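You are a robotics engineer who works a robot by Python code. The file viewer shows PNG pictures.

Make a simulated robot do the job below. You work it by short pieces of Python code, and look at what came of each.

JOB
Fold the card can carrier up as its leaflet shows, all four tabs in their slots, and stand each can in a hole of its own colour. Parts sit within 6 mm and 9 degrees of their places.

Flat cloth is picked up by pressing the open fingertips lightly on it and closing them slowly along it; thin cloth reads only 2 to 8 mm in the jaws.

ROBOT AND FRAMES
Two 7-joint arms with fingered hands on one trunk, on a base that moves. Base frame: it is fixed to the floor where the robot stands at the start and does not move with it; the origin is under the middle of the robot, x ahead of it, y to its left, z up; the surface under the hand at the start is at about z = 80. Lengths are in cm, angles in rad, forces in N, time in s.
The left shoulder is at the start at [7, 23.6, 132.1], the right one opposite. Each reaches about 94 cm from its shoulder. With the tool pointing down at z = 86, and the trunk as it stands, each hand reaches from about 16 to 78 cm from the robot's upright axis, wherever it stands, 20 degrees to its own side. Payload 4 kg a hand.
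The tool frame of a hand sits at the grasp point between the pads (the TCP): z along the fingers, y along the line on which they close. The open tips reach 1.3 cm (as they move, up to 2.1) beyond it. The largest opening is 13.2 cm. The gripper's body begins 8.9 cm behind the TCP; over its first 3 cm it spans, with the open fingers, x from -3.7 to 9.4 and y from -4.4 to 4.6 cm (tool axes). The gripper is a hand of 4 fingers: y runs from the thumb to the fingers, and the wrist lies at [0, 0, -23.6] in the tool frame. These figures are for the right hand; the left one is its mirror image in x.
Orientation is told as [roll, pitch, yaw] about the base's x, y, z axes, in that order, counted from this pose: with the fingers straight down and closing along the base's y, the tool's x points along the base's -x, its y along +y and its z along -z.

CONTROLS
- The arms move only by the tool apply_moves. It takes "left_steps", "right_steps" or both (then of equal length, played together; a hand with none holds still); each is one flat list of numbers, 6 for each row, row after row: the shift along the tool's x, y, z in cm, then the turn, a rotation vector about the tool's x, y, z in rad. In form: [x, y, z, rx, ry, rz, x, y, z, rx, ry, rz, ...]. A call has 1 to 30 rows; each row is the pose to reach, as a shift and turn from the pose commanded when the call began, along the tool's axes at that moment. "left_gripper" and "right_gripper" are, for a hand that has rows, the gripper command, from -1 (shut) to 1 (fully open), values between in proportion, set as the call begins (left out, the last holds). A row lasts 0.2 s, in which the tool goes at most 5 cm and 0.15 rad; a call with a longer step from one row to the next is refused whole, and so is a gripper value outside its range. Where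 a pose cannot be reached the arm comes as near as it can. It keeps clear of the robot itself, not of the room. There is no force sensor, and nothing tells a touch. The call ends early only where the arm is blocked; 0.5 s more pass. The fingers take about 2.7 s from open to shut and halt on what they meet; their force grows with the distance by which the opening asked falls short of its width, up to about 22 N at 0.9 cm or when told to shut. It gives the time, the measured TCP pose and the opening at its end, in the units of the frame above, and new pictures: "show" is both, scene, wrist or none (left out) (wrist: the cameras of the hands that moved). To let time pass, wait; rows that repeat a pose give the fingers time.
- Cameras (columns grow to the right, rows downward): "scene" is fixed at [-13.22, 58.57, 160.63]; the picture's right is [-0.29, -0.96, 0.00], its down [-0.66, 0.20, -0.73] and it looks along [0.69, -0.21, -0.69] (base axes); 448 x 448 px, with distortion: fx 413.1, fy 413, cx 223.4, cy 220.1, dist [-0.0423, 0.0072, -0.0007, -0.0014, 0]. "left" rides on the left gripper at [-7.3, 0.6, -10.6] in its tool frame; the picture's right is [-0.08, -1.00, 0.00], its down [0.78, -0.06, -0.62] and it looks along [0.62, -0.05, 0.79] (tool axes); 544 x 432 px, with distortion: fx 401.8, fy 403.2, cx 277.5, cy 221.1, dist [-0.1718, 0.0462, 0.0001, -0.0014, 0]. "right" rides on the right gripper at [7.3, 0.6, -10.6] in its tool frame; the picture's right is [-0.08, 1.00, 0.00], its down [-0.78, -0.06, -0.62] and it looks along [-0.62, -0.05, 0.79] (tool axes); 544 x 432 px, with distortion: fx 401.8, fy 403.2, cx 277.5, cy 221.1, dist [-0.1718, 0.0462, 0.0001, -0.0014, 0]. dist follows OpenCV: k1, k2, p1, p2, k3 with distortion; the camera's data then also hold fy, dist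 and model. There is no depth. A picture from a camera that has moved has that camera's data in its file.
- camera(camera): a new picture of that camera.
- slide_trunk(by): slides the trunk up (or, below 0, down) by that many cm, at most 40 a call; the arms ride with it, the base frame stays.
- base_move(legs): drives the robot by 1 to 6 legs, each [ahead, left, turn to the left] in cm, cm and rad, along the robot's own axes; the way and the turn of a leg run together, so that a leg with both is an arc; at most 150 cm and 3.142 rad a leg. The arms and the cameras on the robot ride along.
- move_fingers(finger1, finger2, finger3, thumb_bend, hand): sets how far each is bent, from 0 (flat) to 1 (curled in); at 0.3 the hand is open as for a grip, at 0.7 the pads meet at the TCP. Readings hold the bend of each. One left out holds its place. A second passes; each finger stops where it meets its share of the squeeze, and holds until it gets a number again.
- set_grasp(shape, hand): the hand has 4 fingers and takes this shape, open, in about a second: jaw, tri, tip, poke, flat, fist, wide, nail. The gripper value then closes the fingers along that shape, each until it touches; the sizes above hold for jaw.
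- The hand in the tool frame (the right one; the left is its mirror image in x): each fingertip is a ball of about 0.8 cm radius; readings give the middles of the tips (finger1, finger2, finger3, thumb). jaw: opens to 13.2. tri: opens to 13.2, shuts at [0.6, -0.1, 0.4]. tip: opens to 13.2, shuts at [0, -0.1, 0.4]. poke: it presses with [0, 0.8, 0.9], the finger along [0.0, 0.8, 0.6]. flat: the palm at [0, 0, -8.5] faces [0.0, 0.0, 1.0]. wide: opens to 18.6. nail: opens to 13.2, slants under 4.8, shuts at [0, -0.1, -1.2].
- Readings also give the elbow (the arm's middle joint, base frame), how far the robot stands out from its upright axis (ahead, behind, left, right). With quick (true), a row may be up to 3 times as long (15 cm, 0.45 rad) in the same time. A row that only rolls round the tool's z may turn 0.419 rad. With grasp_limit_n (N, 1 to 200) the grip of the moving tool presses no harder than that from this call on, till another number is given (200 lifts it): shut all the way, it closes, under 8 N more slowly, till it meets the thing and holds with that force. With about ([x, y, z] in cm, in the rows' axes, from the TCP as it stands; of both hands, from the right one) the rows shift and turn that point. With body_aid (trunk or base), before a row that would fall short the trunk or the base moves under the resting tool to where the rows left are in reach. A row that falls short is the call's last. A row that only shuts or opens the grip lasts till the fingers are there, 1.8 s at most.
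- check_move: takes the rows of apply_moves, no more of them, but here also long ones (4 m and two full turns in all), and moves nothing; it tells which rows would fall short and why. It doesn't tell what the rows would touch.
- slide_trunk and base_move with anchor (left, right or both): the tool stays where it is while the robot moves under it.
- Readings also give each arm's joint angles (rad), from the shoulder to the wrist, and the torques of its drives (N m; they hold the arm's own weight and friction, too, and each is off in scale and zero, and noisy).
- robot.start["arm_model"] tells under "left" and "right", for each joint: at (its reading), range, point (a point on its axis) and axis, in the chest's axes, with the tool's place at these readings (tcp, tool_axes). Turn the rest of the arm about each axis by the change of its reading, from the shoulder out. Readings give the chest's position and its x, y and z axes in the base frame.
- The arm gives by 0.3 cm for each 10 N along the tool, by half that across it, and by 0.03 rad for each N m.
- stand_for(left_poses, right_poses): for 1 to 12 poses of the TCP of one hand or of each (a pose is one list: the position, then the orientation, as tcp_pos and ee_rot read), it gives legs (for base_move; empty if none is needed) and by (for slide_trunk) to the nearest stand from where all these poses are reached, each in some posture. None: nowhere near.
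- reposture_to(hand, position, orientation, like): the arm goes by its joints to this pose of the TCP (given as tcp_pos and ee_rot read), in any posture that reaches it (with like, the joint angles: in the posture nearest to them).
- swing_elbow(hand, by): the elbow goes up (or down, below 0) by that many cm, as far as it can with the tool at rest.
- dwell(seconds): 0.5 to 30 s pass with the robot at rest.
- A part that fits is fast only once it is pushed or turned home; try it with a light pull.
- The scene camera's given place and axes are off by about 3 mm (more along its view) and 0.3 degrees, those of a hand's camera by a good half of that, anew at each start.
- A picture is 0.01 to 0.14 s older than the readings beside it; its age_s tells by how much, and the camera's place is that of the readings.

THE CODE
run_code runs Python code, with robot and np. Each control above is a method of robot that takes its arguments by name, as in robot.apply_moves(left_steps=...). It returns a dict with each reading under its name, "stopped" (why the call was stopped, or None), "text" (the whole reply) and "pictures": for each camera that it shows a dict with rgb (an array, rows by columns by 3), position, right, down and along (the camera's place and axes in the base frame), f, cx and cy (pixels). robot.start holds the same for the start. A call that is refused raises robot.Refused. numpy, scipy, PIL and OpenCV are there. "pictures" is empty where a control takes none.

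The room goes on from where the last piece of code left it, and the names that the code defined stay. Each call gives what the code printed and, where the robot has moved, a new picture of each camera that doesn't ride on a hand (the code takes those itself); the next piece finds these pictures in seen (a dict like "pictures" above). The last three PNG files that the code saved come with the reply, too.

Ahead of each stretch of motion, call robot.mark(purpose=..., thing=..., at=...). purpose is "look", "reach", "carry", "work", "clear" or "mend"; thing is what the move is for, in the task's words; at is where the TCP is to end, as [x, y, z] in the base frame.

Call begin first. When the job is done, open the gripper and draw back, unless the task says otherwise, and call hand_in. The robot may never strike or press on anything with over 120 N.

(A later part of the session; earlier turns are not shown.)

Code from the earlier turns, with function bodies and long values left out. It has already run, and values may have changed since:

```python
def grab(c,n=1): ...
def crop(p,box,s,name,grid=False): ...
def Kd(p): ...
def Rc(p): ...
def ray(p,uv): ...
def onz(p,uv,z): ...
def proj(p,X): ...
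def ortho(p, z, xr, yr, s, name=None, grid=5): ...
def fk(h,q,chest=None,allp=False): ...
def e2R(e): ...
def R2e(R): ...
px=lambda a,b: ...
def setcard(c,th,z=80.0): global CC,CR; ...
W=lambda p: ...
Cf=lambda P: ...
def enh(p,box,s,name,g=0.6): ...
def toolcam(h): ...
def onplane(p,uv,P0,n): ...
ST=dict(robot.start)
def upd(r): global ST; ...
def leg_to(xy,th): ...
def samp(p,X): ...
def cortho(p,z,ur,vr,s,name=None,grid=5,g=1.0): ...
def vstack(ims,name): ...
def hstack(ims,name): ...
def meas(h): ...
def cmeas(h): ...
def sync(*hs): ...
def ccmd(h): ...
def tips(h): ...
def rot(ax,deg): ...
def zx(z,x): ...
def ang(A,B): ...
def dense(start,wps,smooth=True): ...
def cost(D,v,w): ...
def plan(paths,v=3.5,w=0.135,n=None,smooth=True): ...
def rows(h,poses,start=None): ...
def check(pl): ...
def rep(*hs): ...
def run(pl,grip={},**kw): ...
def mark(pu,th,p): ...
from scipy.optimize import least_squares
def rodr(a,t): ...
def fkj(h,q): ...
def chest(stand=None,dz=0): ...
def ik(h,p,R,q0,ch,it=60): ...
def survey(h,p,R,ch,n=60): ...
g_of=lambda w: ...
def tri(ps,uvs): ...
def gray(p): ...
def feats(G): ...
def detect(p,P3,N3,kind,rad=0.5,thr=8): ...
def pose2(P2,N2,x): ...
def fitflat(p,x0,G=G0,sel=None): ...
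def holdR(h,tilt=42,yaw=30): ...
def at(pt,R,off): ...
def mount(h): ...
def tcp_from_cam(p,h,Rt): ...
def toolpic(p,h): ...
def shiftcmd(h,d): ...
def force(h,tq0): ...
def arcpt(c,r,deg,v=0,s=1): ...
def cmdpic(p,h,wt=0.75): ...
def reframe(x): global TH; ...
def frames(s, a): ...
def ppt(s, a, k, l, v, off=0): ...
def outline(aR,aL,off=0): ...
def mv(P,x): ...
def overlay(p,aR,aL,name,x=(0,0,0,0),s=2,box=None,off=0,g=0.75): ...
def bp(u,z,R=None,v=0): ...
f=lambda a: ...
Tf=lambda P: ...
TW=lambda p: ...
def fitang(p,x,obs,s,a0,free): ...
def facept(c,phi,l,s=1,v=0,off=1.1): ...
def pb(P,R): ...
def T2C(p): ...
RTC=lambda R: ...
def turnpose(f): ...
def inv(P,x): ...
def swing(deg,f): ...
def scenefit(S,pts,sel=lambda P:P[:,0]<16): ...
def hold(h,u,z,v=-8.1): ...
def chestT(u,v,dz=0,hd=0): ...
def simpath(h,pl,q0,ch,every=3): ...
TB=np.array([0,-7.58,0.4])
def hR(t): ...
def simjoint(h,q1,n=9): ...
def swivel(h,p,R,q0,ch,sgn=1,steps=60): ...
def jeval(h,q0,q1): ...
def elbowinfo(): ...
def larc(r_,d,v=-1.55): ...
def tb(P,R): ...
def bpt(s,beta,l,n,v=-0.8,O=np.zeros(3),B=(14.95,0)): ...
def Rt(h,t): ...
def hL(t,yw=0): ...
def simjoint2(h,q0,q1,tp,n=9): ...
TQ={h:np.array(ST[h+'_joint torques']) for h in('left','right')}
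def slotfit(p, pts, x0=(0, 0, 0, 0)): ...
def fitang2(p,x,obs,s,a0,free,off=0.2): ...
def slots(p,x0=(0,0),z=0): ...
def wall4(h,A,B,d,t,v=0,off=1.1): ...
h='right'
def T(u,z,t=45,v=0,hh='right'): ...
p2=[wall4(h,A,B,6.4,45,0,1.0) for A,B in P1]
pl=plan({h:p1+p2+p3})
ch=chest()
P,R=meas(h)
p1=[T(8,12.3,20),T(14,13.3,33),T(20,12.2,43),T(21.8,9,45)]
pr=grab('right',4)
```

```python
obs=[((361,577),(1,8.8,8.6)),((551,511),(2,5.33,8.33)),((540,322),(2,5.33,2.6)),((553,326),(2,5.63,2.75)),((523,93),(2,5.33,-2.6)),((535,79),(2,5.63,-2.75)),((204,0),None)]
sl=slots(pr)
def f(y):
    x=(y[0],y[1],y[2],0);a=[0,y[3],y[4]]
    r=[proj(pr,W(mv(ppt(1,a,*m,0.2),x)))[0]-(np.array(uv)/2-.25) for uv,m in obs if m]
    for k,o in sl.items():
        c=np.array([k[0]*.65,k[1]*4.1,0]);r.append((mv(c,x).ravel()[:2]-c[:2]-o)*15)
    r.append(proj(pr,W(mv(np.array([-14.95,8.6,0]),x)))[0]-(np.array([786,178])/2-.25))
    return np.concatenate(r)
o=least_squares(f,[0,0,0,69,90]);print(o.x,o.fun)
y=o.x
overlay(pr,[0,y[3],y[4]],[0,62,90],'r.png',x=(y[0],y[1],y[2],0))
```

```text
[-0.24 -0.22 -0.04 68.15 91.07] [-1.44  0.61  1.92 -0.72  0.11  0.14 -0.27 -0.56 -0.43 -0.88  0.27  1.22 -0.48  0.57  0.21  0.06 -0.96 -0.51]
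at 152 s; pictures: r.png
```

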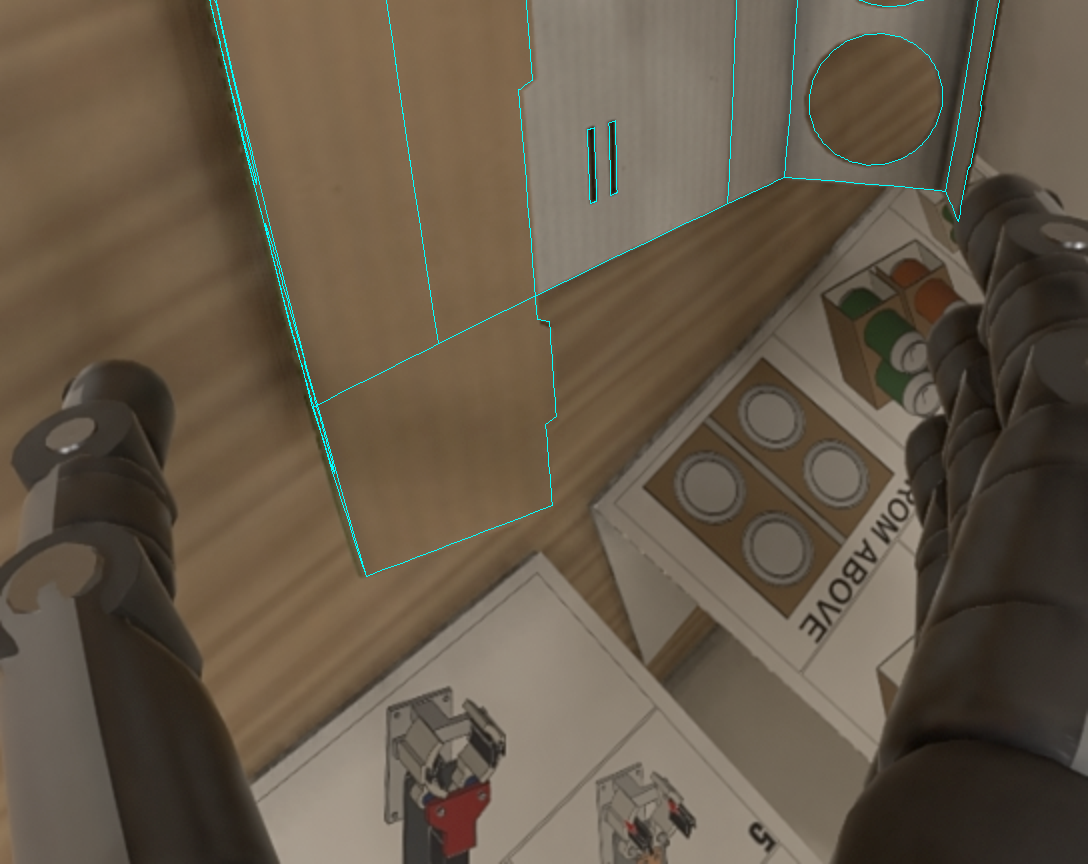

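```python
reframe([y[0],y[1],y[2],0])
P1=[(0,68),(10,77),(19,85),(30,88),(42,92)]
p2=[wall4(h,0,60,6.3,45,0,1.0)]+[wall4(h,A,B,6.2,45,0,1.0) for A,B in P1]
mark('work','right wall of the card can carrier',p2[-1][0])
run(plan({h:p2},v=2.2))
pr=grab('right',3);pl_=grab('left',2)
overlay(pr,[42,92,91],[0,62,90],'r.png')
overlay(pl_,[42,92,91],[0,62,90],'l.png',s=1.5)
print(slots(pr))
```

```text
right tcp [ 4.92 -0.02 14.63] err [ 0.06 -0.02  0.12] rerr [ 0.17 -0.14 -0.08] elbow [54.48 -0.47 43.85] w 13.2 q [1.236, 0.932, -1.7, 2.112, -0.517, -0.227, 1.262]
   tips(tool) [[2.37, 7.39, 0.5], [0.01, 7.33, 0.59], [-2.25, 7.31, 0.46], [0.02, -7.73, 0.24]] tq [15.19, 3.9, 8.98, 4.35, 1.98, 0.47, -0.03]
{(-1, 1): array([-0.05,  0.01]), (1, 1): array([-0.09, -0.02])}
at 154 s; pictures: scene, r.png, l.png
```

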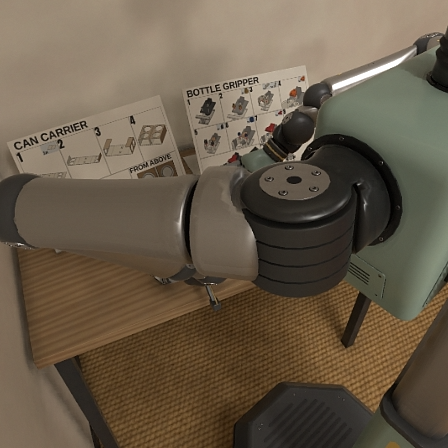

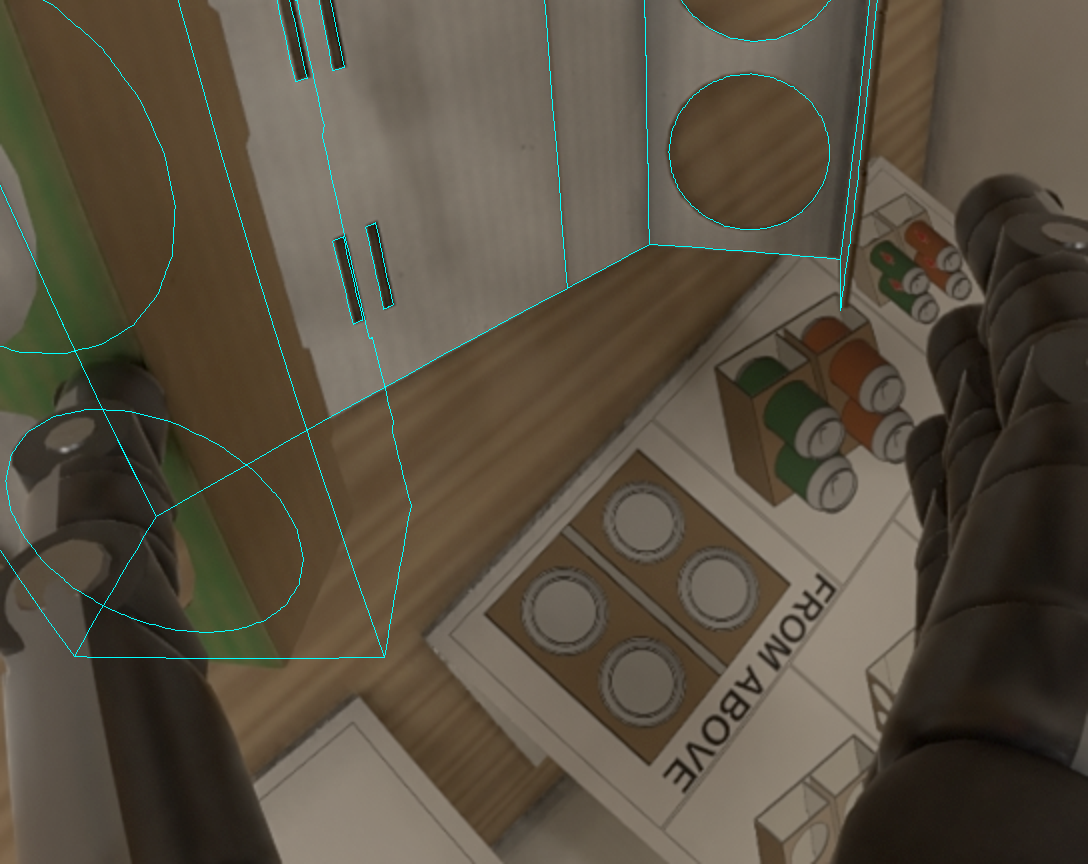

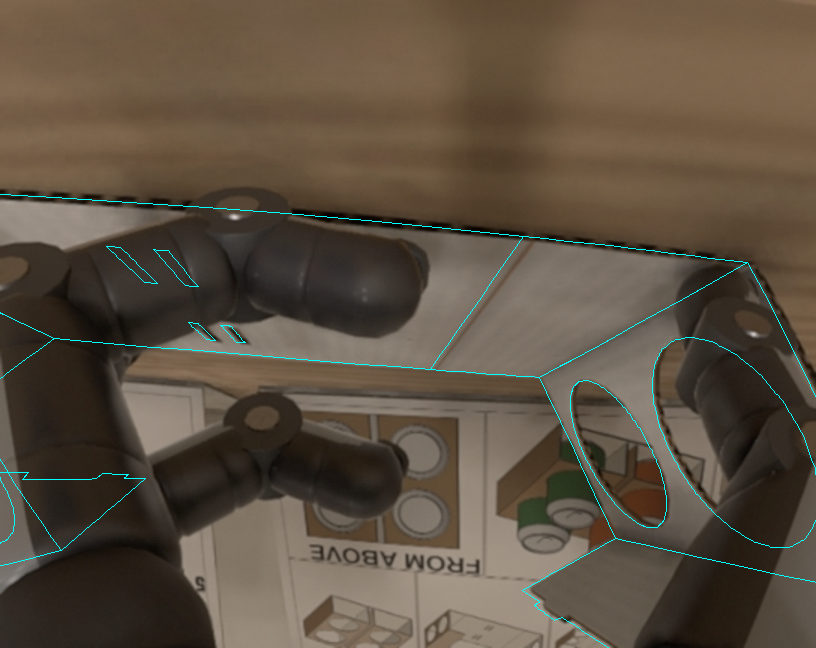

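```python
obs=[((283,668),(1,8.8,8.6)),((350,518),(2,5.33,8.33)),((303,348),(2,5.33,2.6)),((246,150),(2,5.33,-2.6))]
a=fitang2(pr,(0,0,0,0),obs,1,[30,100,91],[0,1,2])
overlay(pr,a,[0,62,90],'r.png')
P,R=cmeas(h);t=P+R@np.array(ST['right_fingertips'][3]);print(t)
o_,th=frames(1,a)[1];dd=t[[0,2]]-o_;print(dd@[np.cos(th),np.sin(th)],dd@[np.sin(th),-np.cos(th)])
```

```text
angles [ 14.97 113.05  90.2 ] res [-0.22  1.75  1.43 -2.35 -0.54  0.09 -0.59 -0.79]
[10.23 -0.03  9.01]
8.758246383994216 1.0941627385567212
at 154 s; pictures: r.png
```

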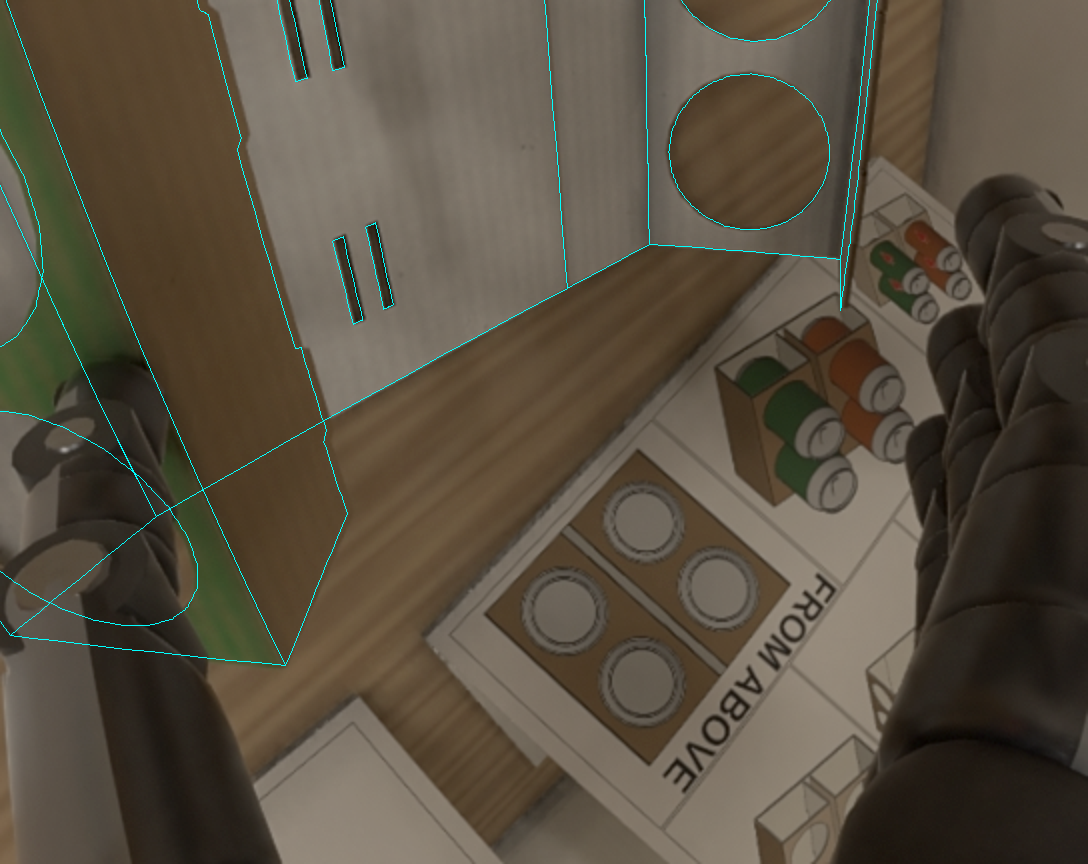

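```python
def wpt(hh,b,l,n,v,t=45):
    s=1 if hh=='right' else -1
    return tb(bpt(s,b,l,n,v,B=(9.4,0)),Rt(hh,t))
wp=[T(13,8.8),T(16,8.1),T(18.6,7),T(19.6,5.5,45,-2),T(18.6,2.6,45,-6.3),T(17.2,1.05,45,-7.2)]
mark('mend','right wall of the card can carrier',wp[-1][0])
pl=plan({h:wp},v=3);simpath(h,pl[h],ST['right_joint angles'],chest(),4)
run(pl)
TQ['right']=np.array(ST['right_joint torques'])
pr=grab('right',3)
overlay(pr,[0,71,90],[0,62,90],'r.png');print(tips('right'))
```

```text
0 e 0.0 [ 1.23  0.96 -1.7   2.11 -0.51 -0.2   1.24] elbow(T) [59.86 -8.56 44.13] wrist(T) [33.28 -3.38 36.27]
   4 e 0.0 [ 1.12  1.19 -1.78  2.19 -0.38 -0.15  1.03] elbow(T) [ 65.91 -14.08  44.5 ] wrist(T) [41.34 -7.17 32.52]
   7 e 0.0 [ 1.    1.08 -1.83  2.18 -0.24 -0.29  0.95] elbow(T) [ 63.73 -13.06  41.04] wrist(T) [ 38.95 -10.78  27.78]
right tcp [12.06 -6.99  6.69] err [-0.06  0.21 -0.  ] rerr [-0.06  0.09  0.03] elbow [59.92 -5.54 41.1 ] w 13.18 q [0.991, 1.087, -1.826, 2.19, -0.236, -0.293, 0.941]
   tips(tool) [[2.37, 7.39, 0.5], [0.01, 7.33, 0.59], [-2.25, 7.31, 0.46], [0.0, -7.44, 0.36]] tq [11.53, 6.75, 5.9, 5.47, 0.99, 0.38, -0.01]
[[ 6.49 -9.36 11.57]
 [ 6.47 -7.   11.46]
 [ 6.58 -4.74 11.54]
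 [17.06 -6.99  1.17]]
at 157 s; pictures: scene, r.png
```

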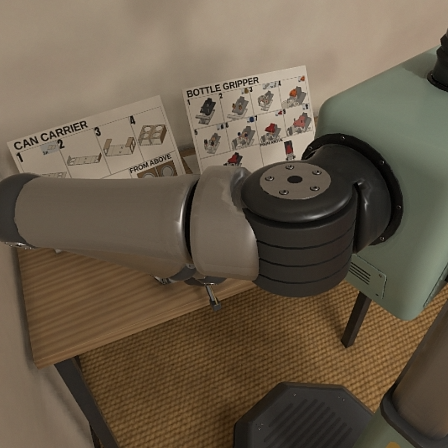

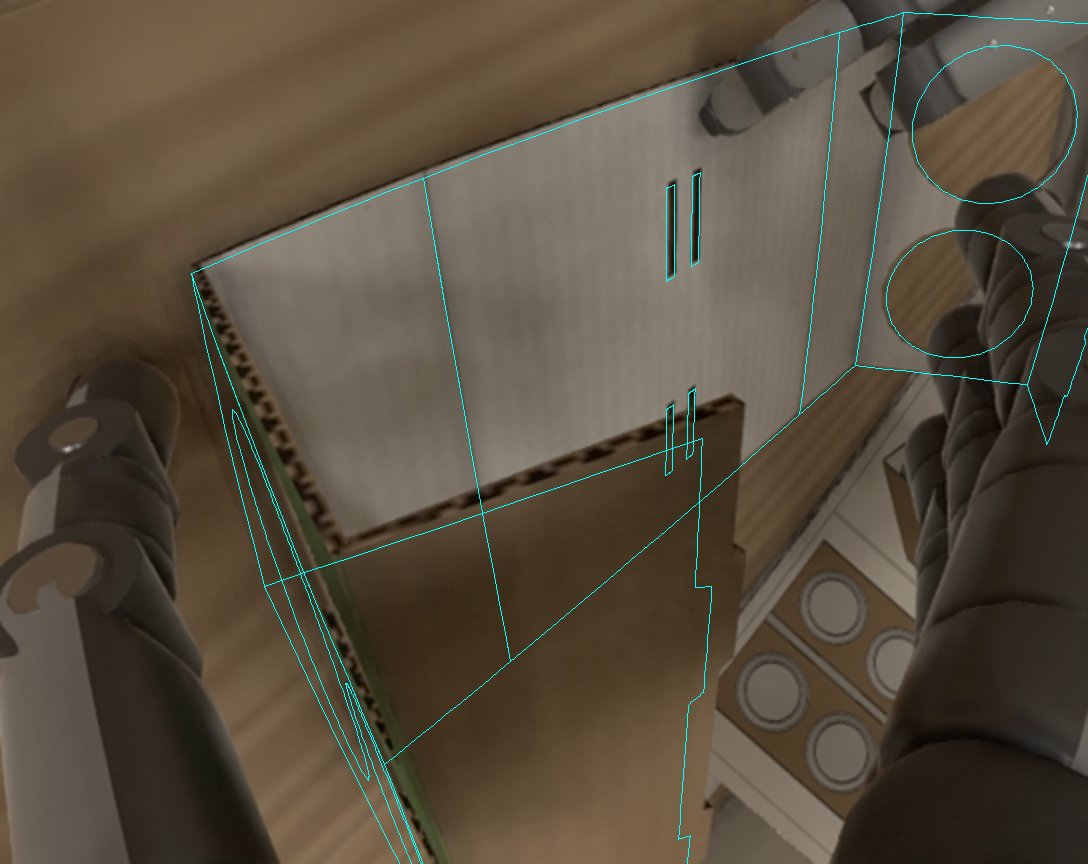

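```python
obs=[((335,555),(1,8.8,-8.6)),((742,401),(2,5.33,-8.33)),((735,546),(2,5.33,-5.6))]
a=fitang2(pr,(0,-0.15,0,0),obs,1,[0,77,90],[1,2]);print(slots(pr))
L=6.05
wp=[wpt(h,0,l,0.95,-7.3) for l in(7.2,6.6,6.2,L)]+[wpt(h,b,L,0.95-0.85*np.radians(b),-7.3) for b in(0,4,10,17,24,30)]
mark('work','right wall of the card can carrier',wpt(h,58,L,0.1,-7.3)[0])
run({h:wp});print('F',force('right',TQ['right']),tips(h))
pr=grab('right',2)
overlay(pr,[30,92,90],[0,62,90],'r.png');print(slots(pr))
```

```text
angles [ 0.   76.94 88.8 ] res [-4.71 -2.83  3.23 -3.6   0.12 -0.83]
{(-1, -1): array([-0.05, -0.14]), (1, -1): array([-0.09, -0.13])}
right tcp [ 9.73 -7.32  8.98] err [ 0.42 -0.02 -0.13] rerr [ 0.06 -0.54  0.03] elbow [58.47 -3.89 40.88] w 13.21 q [1.031, 1.035, -1.784, 2.227, -0.319, -0.361, 1.04]
   tips(tool) [[2.37, 7.39, 0.5], [0.01, 7.33, 0.59], [-2.25, 7.31, 0.46], [-0.01, -7.67, 0.31]] tq [13.41, 3.12, 8.39, 7.14, 2.42, 1.25, 0.03]
F [ 8.51  0.03 -1.15] [[ 4.11 -9.7  13.8 ]
 [ 4.09 -7.34 13.69]
 [ 4.19 -5.08 13.77]
 [14.99 -7.3   3.39]]
{(-1, -1): array([-0.18,  0.01]), (1, -1): array([-0.21,  0.03])}
at 160 s; pictures: scene, r.png
```

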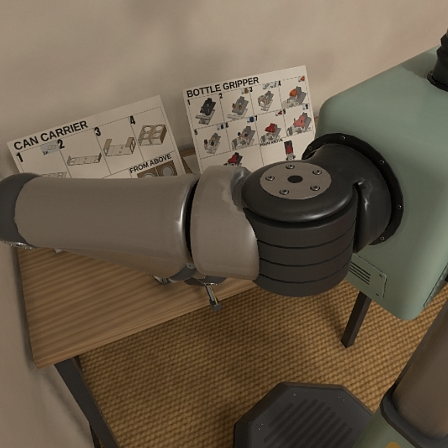

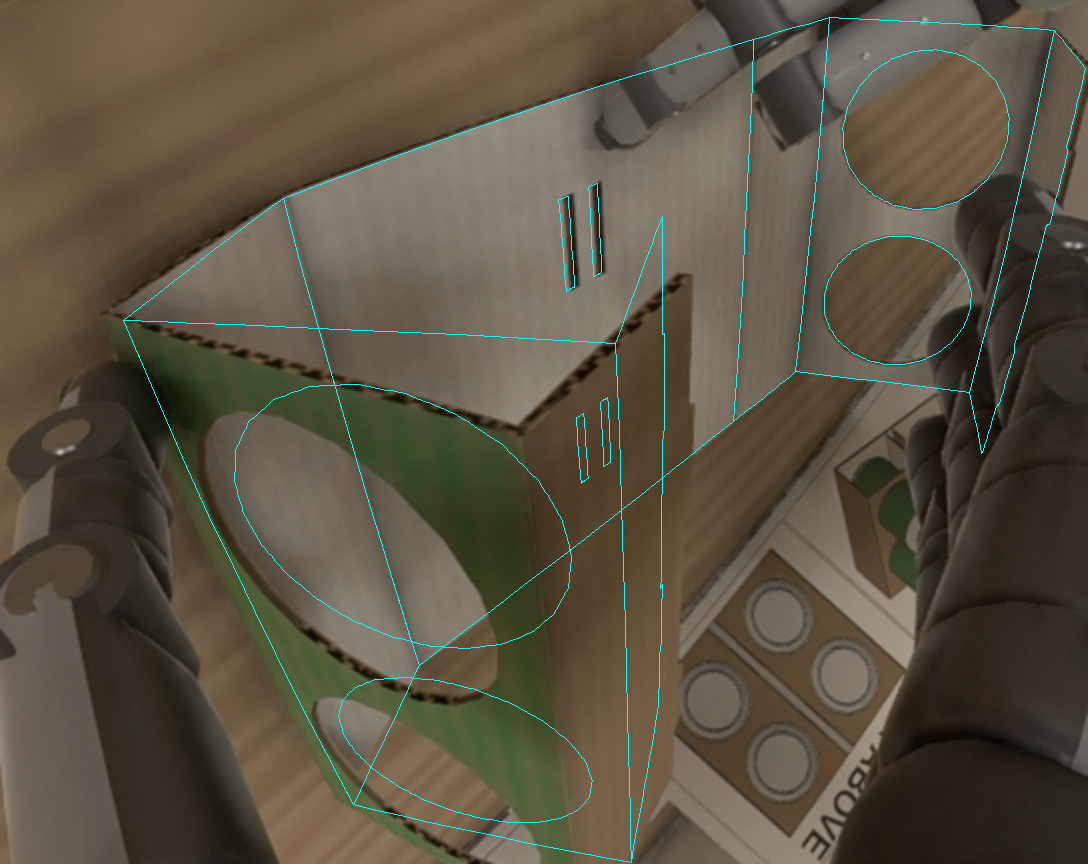

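```python
wp=[wpt(h,b,L+0.05,0.95-0.85*np.radians(b),-7.3) for b in(36,44,51,57,60)]
wp+=[wpt(h,b,l,n,-7.3) for b,l,n in((55,6.4,0.1),(45,6.7,0.1),(35,7.0,0),(29,7.1,-0.5),(26,6.9,-1.2))]
run({h:wp});print('F',force('right',TQ['right']),tips(h))
pr=grab('right',2)
overlay(pr,[28,77,89],[0,62,90],'r.png');print(slots(pr))
```

```text
right tcp [11.18 -7.18  7.52] err [ 0.13  0.12 -0.07] rerr [ 0.11  0.09 -0.03] elbow [59.45 -4.75 41.14] w 13.21 q [1.002, 1.072, -1.81, 2.204, -0.26, -0.316, 0.97]
   tips(tool) [[2.37, 7.39, 0.5], [0.01, 7.33, 0.59], [-2.25, 7.31, 0.46], [-0.01, -7.54, 0.33]] tq [12.71, 5.8, 6.37, 6.14, 1.24, 0.55, 0.07]
F [ 1.72 -0.05 -1.16] [[ 5.61 -9.55 12.4 ]
 [ 5.59 -7.19 12.29]
 [ 5.7  -4.93 12.38]
 [16.27 -7.16  1.95]]
{(-1, -1): array([-0.19, -0.06]), (1, -1): array([-0.21, -0.06])}
at 162 s; pictures: scene, r.png
```

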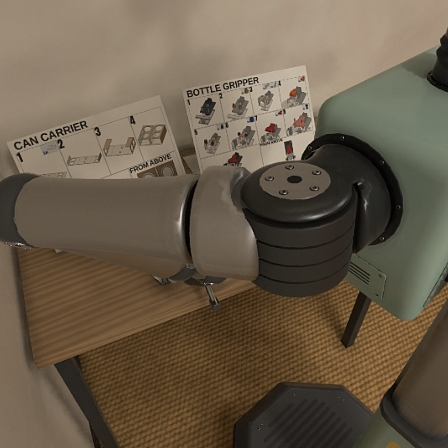

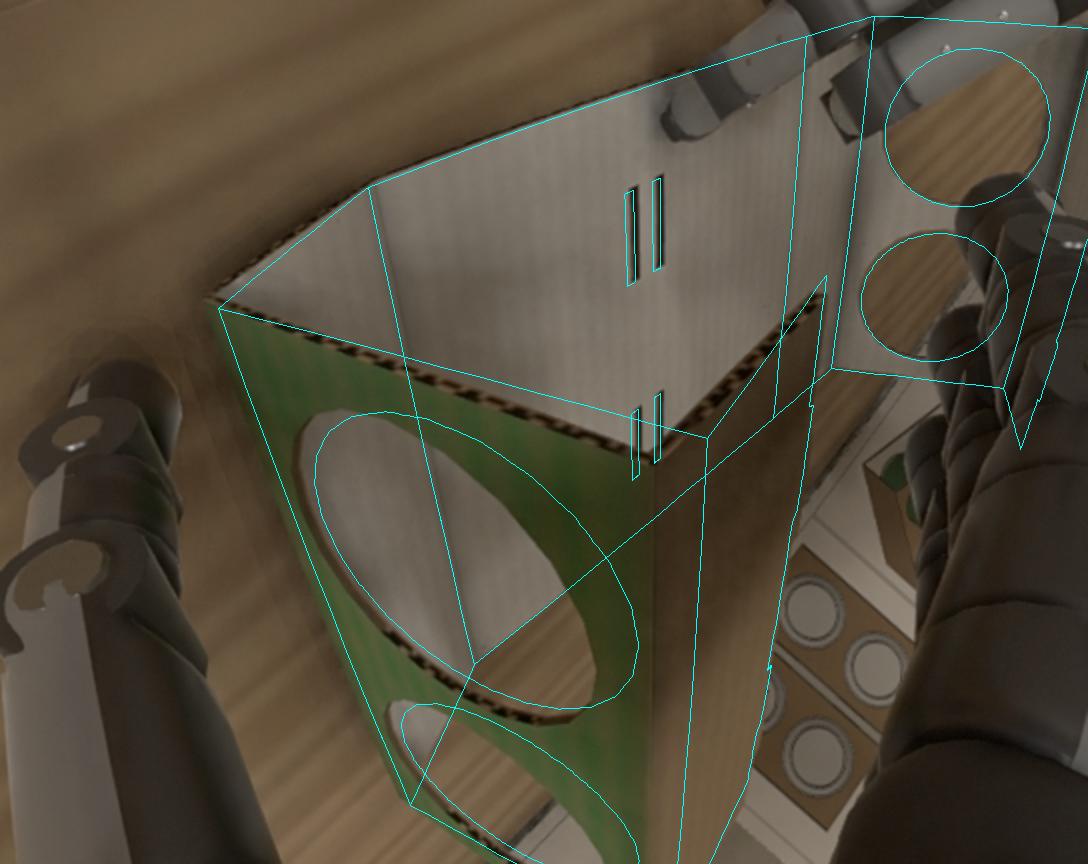

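```python
reframe([-0.17,-0.05,0,0])
wp=[T(15.4,1.05,45,-7.0)]+[wpt(h,b,l,-1.1,v,t) for b,l,v,t in((24,5.0,-6.6,45),(34,4.8,-5.6,45),(46,4.6,-4.4,45),(58,4.45,-3.3,44),(70,4.35,-2.4,42),(80,4.3,-2,41))]
mark('work','right wall of the card can carrier',wp[-1][0])
run(plan({h:wp},v=1.6));print('F',force('right',TQ['right']),tips(h))
upd(robot.move_fingers(finger2=0.63,hand='right'));rep(h)
pr=grab('right',2);pl_=grab('left',2)
overlay(pr,[80,77,89],[0,62,90],'r.png');print(slots(pr))
overlay(pl_,[80,77,89],[0,62,90],'l.png',s=1.5)
```

```text
right tcp [ 5.95 -1.93  9.28] err [ 0.17  0.07 -0.04] rerr [-0.17  0.2  -0.2 ] elbow [53.53 -0.5  41.8 ] w 13.21 q [1.166, 0.888, -1.754, 2.077, -0.485, -0.304, 1.216]
   tips(tool) [[2.37, 7.39, 0.5], [0.01, 7.33, 0.59], [-2.25, 7.31, 0.46], [-0.02, -7.72, 0.44]] tq [16.09, 2.9, 9.92, 3.66, 2.32, 0.41, -0.21]
F [12.69 -5.42  1.85] [[ 0.05 -4.27 13.78]
 [ 0.04 -1.91 13.66]
 [ 0.15  0.35 13.74]
 [11.46 -1.95  3.86]]
right tcp [ 5.92 -1.92  9.23] err [ 0.14  0.08 -0.09] rerr [-0.06  0.31 -0.2 ] elbow [53.75 -0.42 41.74] w 13.57 q [1.164, 0.888, -1.754, 2.077, -0.48, -0.304, 1.21]
   tips(tool) [[2.37, 7.39, 0.5], [0.05, 3.25, 1.14], [-2.25, 7.31, 0.46], [0.01, -7.5, 0.44]] tq [16.65, 2.99, 9.85, 5.13, 2.18, 0.61, -0.04]
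{(-1, 1): array([-0.11,  0.09]), (1, 1): array([-0.15,  0.08])}
at 166 s; pictures: scene, r.png, l.png
```

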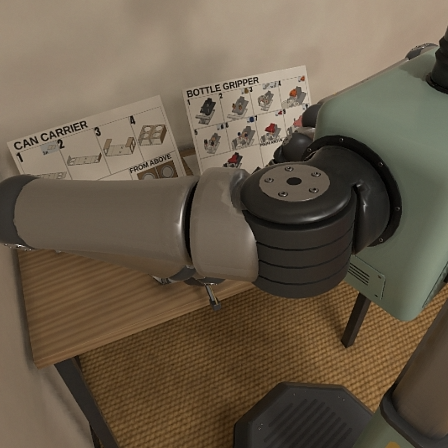

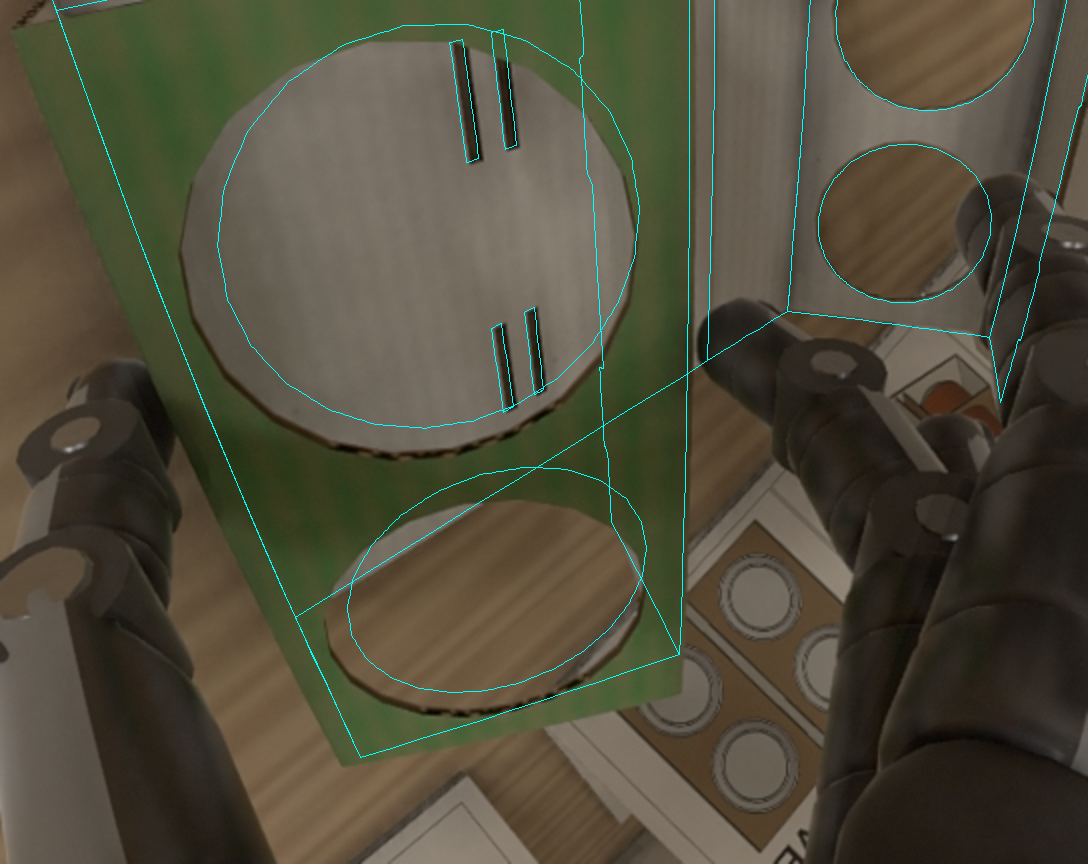

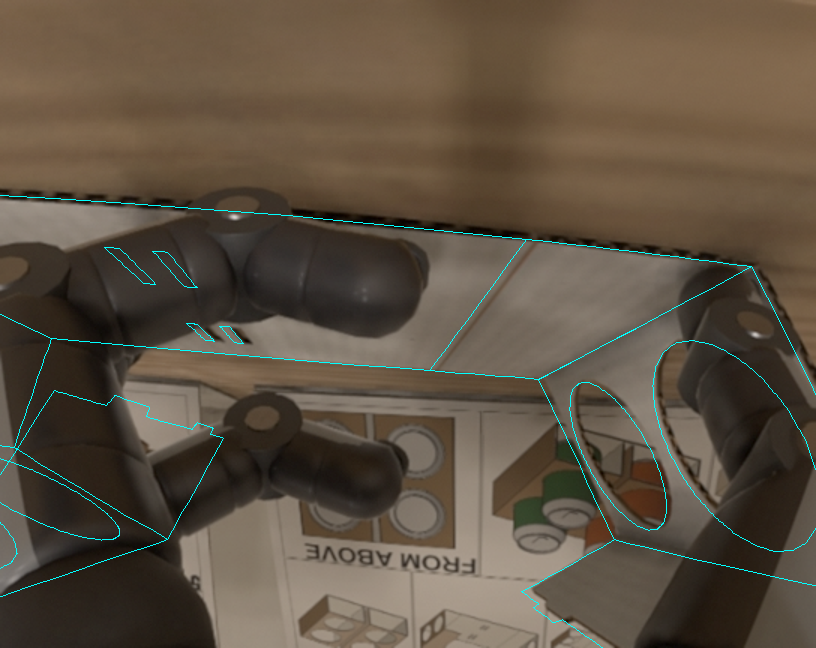

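```python
r=robot.camera(camera='right');print([k for k in r.keys()])
if 'right_fingertips' in r: upd(r)
rep(h);print(tips(h))
pr=grab('right',3)
enh(pr,(0,0,544,432),2,'r.png',0.75)
```

```text
['stopped', 'text', 'taken', 'pictures']
right tcp [ 5.92 -1.92  9.23] err [ 0.14  0.08 -0.09] rerr [-0.06  0.31 -0.2 ] elbow [53.75 -0.42 41.74] w 13.57 q [1.164, 0.888, -1.754, 2.077, -0.48, -0.304, 1.21]
   tips(tool) [[2.37, 7.39, 0.5], [0.05, 3.25, 1.14], [-2.25, 7.31, 0.46], [0.01, -7.5, 0.44]] tq [16.65, 2.99, 9.85, 5.13, 2.18, 0.61, -0.04]
[[ 0.03 -4.27 13.74]
 [ 2.72 -1.96 10.52]
 [ 0.13  0.35 13.71]
 [11.26 -1.95  3.95]]
at 166 s; pictures: r.png
```

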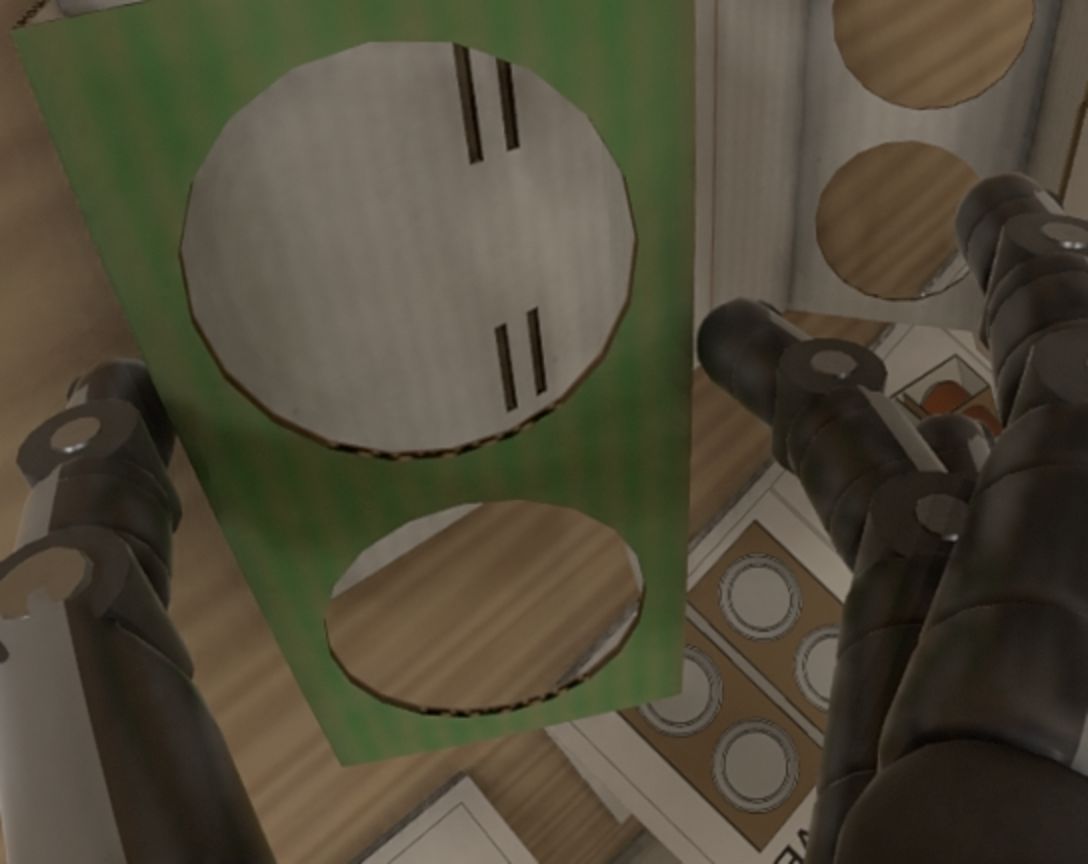

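```python
obs=[((14,30),(1,0,-8.6)),((343,766),(1,0,8.6)),((682,692),(1,8.8,8.6))]
a=fitang2(pr,(-0.1,0.08,0,0),obs,1,[76,77,89],[0,1])
overlay(pr,a,[0,62,90],'r.png',x=(-0.1,0.08,0,0),off=0.2)
print(ppt(1,a,1,8.8,0,0.2),ppt(1,a,1,0,0,0.2))
print({k:v for k,v in ST.items() if k.startswith('right') and 'bend' in k or 'finger' in k})
```

```text
angles [74.17 77.29 89.  ] res [ 0.83 -1.42  0.6   3.22 -1.7   0.7 ]
[3.28 0.   9.72] [11.01  0.    5.52]
{'left_fingertips': [[-2.4, 1.11, -3.32], [-0.06, 6.05, 0.39], [2.31, 1.02, -3.31], [-0.04, -6.89, 0.21]], 'right_bend': [0.3, 0.53, 0.3, 0.31], 'right_fingertips': [[2.37, 7.39, 0.5], [0.05, 3.25, 1.14], [-2.25, 7.31, 0.46], [0.01, -7.5, 0.44]]}
at 166 s; pictures: r.png
```

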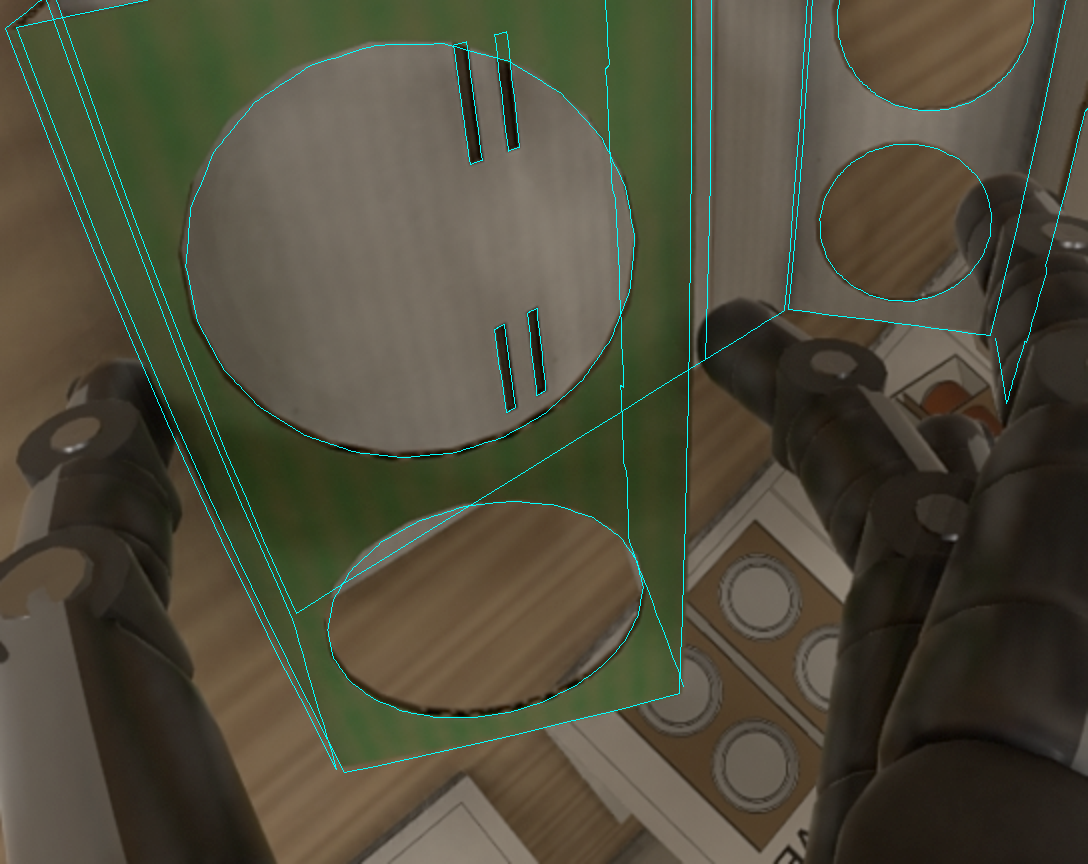

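```python
reframe([-0.12,0.08,0,0])
print(ccmd(h)[0]+ccmd(h)[1]@TB)
mark('work','right tabs into their slots',T(10.4,4.15,15,-2)[0])
run({h:[T(11.1,4.12,42,-2.05),T(10.75,4.2,43,-2.05)]})
if ST['right_bend'][1]<0.6: upd(robot.move_fingers(finger2=0.62,hand='right'))
rep(h);print(tips(h),ST['right_bend'])
pr=grab('right',3)
overlay(pr,[82,77,89],[0,62,90],'r.png',off=0.2);print(slots(pr))
```

```text
[11.35 -2.08  4.04]
right tcp [ 5.63 -1.95  9.55] err [ 0.15  0.1  -0.11] rerr [-0.12 -0.26 -0.31] elbow [53.89 -0.62 41.86] w 13.64 q [1.154, 0.892, -1.747, 2.077, -0.457, -0.293, 1.197]
   tips(tool) [[2.37, 7.39, 0.5], [0.04, 2.48, 0.91], [-2.25, 7.31, 0.46], [0.01, -7.51, 0.27]] tq [15.68, 3.42, 9.52, 4.84, 2.42, 0.76, -0.1]
right tcp [ 5.63 -1.96  9.55] err [ 0.15  0.09 -0.11] rerr [-0.12 -0.26 -0.31] elbow [53.89 -0.62 41.86] w 13.59 q [1.154, 0.892, -1.749, 2.077, -0.457, -0.293, 1.197]
   tips(tool) [[2.37, 7.39, 0.5], [0.0, 2.13, 0.51], [-2.25, 7.31, 0.46], [-0.01, -7.47, 0.4]] tq [15.98, 2.75, 9.29, 4.78, 2.24, 0.71, -0.04]
[[-0.15 -4.29 14.2 ]
 [ 3.72 -1.94 10.62]
 [-0.04  0.33 14.17]
 [10.84 -1.99  4.19]] [0.3, 0.62, 0.3, 0.32]
{(1, -1): array([-0.16, -0.16])}
at 167 s; pictures: scene, r.png
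```

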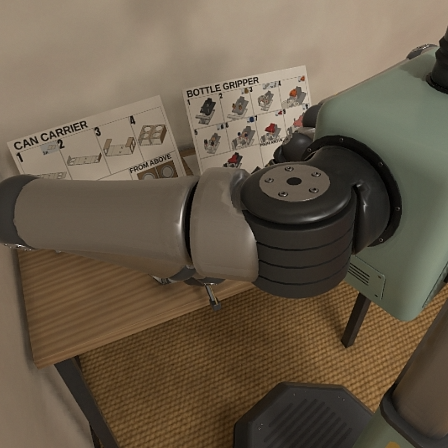

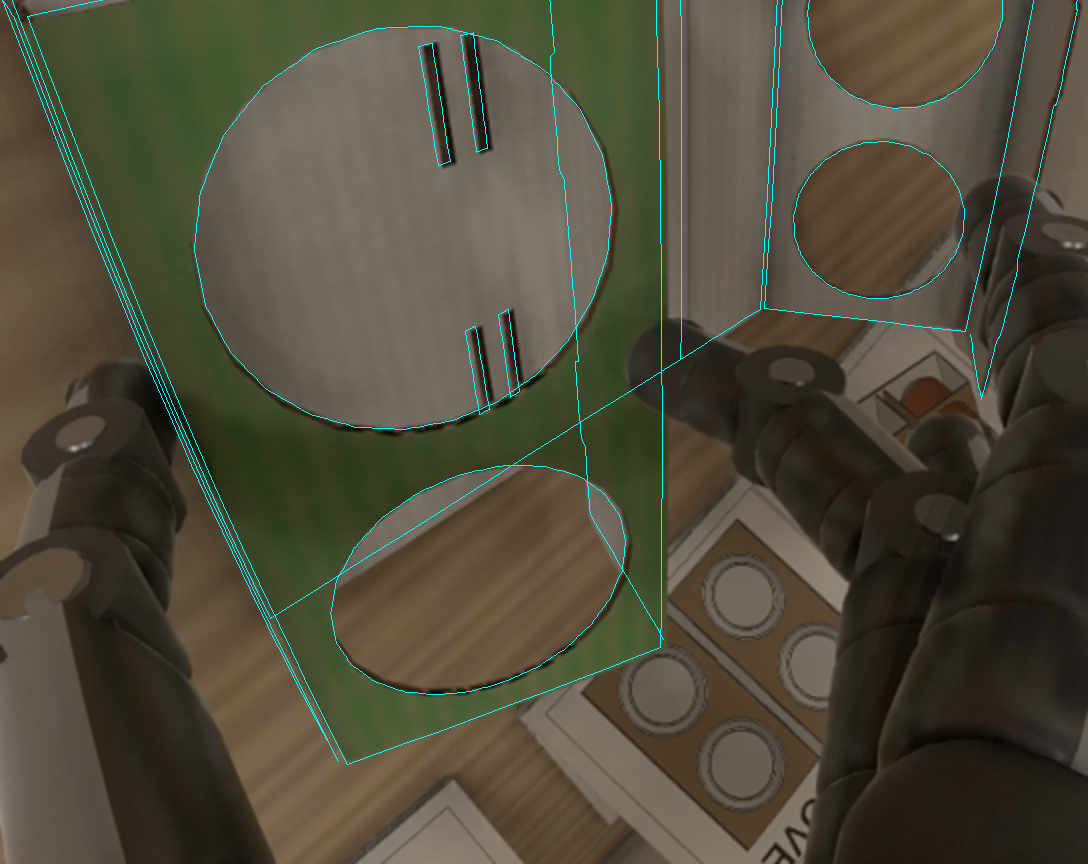

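```python
from scipy.optimize import brentq
def hold2(hh,A,B,l,v=-2.0,th=(-7.47,0.4),fg=(2.13,0.51),nt=0.92,nf=0.95,cor=(0,0)):
    s=1 if hh=='right' else -1
    t=ppt(1,[A,B,90],0,l,v,nt);D=np.hypot(fg[0]-th[0],fg[1]-th[1])
    d=brentq(lambda d:np.linalg.norm(ppt(1,[A,B,90],1,d,v,nf)-t)-D,2,12)
    f=ppt(1,[A,B,90],1,d,v,nf)
    tilt=np.degrees(np.arctan2(f[2]-t[2],t[0]-f[0])+np.arctan2(fg[1]-th[1],fg[0]-th[0]))
    t=t+[cor[0],0,cor[1]];t[0]*=s
    R=Rt(hh,tilt)
    return (at(t,R,[0,th[0],th[1]]),R),d,tilt,ppt(1,[A,B,89],2,5.63,v,0.1)[[0,2]]
reframe([-0.12,-0.05,0,0])
for A,B,l in((81,77,4.2),(82,82,3.9),(83,86,3.7),(84,89,3.6),(86,91,3.6),(88,91,3.6),(90,90,3.6)):
    print(A,B,hold2(h,A,B,l)[1:])
wp=[hold2(h,A,B,l,cor=(-0.12,0.08))[0] for A,B,l in((81,77,4.2),(82,82,3.9),(83,86,3.7),(84,89,3.6))]
run(plan({h:wp},v=1.2,w=0.07));print(tips(h))
pr=grab('right',3);pl_=grab('left',3)
overlay(pr,[84,89,89],[0,62,90],'r.png',off=0.0);print(slots(pr))
enh(pl_,(0,130,200,400),4,'l.png')
```

```text
81 77 (8.177256960014267, np.float64(35.03723910191645), array([-0.18,  3.63]))
82 82 (8.14051596715256, np.float64(31.477861352855193), array([-0.03,  2.57]))
83 86 (8.157104054074283, np.float64(28.185064507348283), array([0.17, 1.7 ]))
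84 89 (8.20343729738154, np.float64(25.135721683106365), array([0.36, 1.03]))
86 91 (8.261327508698539, np.float64(21.336754898904946), array([0.51, 0.39]))
88 91 (8.261327508698535, np.float64(19.33675489890495), array([0.5 , 0.08]))
90 90 (8.232163678606277, np.float64(18.23806963663384), array([ 0.4 , -0.08]))
right tcp [ 4.01 -2.03  7.98] err [ 0.03 -0.03  0.88] rerr [0.29 0.93 0.15] elbow [45.03  2.77 42.79] w 13.61 q [1.281, 0.632, -1.742, 1.96, -0.852, -0.36, 1.503]
   tips(tool) [[2.37, 7.39, 0.5], [-0.01, 1.82, 0.36], [-2.25, 7.31, 0.46], [-0.03, -7.62, 0.32]] tq [13.13, -0.03, 3.99, 1.01, 0.4, 0.16, 0.02]
[[-2.84 -4.44 10.77]
 [ 2.21 -2.03  8.46]
 [-2.77  0.18 10.79]
 [10.71 -1.97  4.34]]
{}
at 170 s; pictures: scene, r.png, l.png
```

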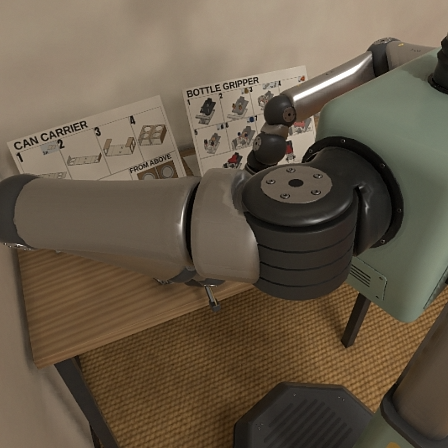

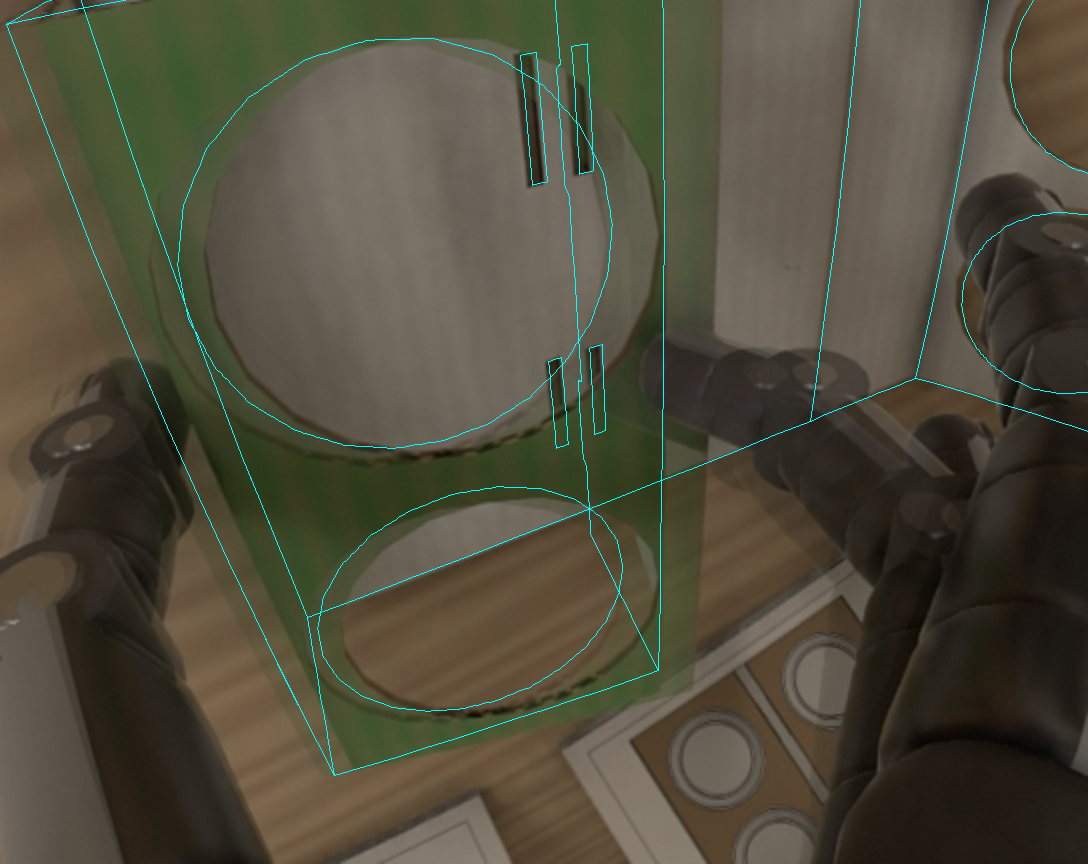

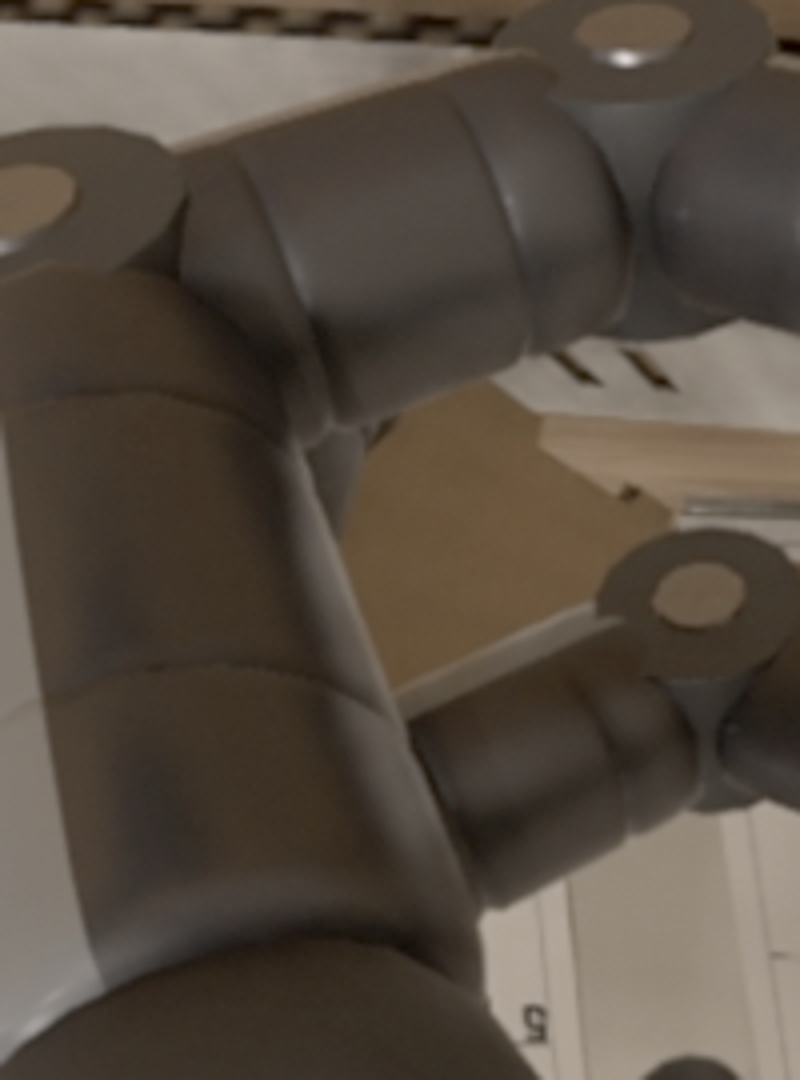

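```python
upd(robot.dwell(seconds=0.5));rep('right','left');print(tips('right'),tips('left'),ST['right_bend'],ST['left_bend'])
pr=grab('right',1);pl_=grab('left',2)
overlay(pr,[84,80,89],[0,62,90],'r.png',off=0.0);print(slots(pr))
overlay(pl_,[84,80,89],[0,62,90],'l.png',off=0.0)
```

```text
right tcp [ 3.95 -1.95  7.83] err [-0.03  0.05  0.73] rerr [0.34 0.7  0.03] elbow [44.99  2.92 42.79] w 13.33 q [1.279, 0.627, -1.744, 1.957, -0.853, -0.36, 1.504]
   tips(tool) [[2.37, 7.39, 0.5], [-0.05, 2.48, 0.32], [-2.25, 7.31, 0.46], [0.06, -7.11, 0.42]] tq [13.38, 1.88, 5.17, 1.65, 0.66, 0.05, 0.0]
left tcp [-7.18 -8.19  1.77] err [-0.01  0.03  0.92] rerr [ 0.84  0.38 -0.12] elbow [-32.67 -26.35  44.79] w 7.46 q [1.419, 0.59, -2.517, 2.121, 0.12, -1.031, 0.38]
   tips(tool) [[-2.4, 1.11, -3.32], [-0.04, 6.0, 0.71], [2.31, 1.02, -3.31], [0.03, -6.76, 0.54]] tq [8.89, 0.46, 1.58, 1.22, -0.41, 1.21, 0.22]
[[-2.92 -4.34 10.59]
 [ 1.58 -1.91  8.62]
 [-2.83  0.28 10.62]
 [10.17 -1.99  4.35]] [[ -5.95 -12.1    2.86]
 [ -1.19  -7.58   1.24]
 [ -6.18  -8.44   5.8 ]
 [-13.95  -8.05   1.32]] [0.3, 0.61, 0.3, 0.33] [0.81, 0.38, 0.81, 0.36]
{}
at 171 s; pictures: scene, r.png, l.png
```

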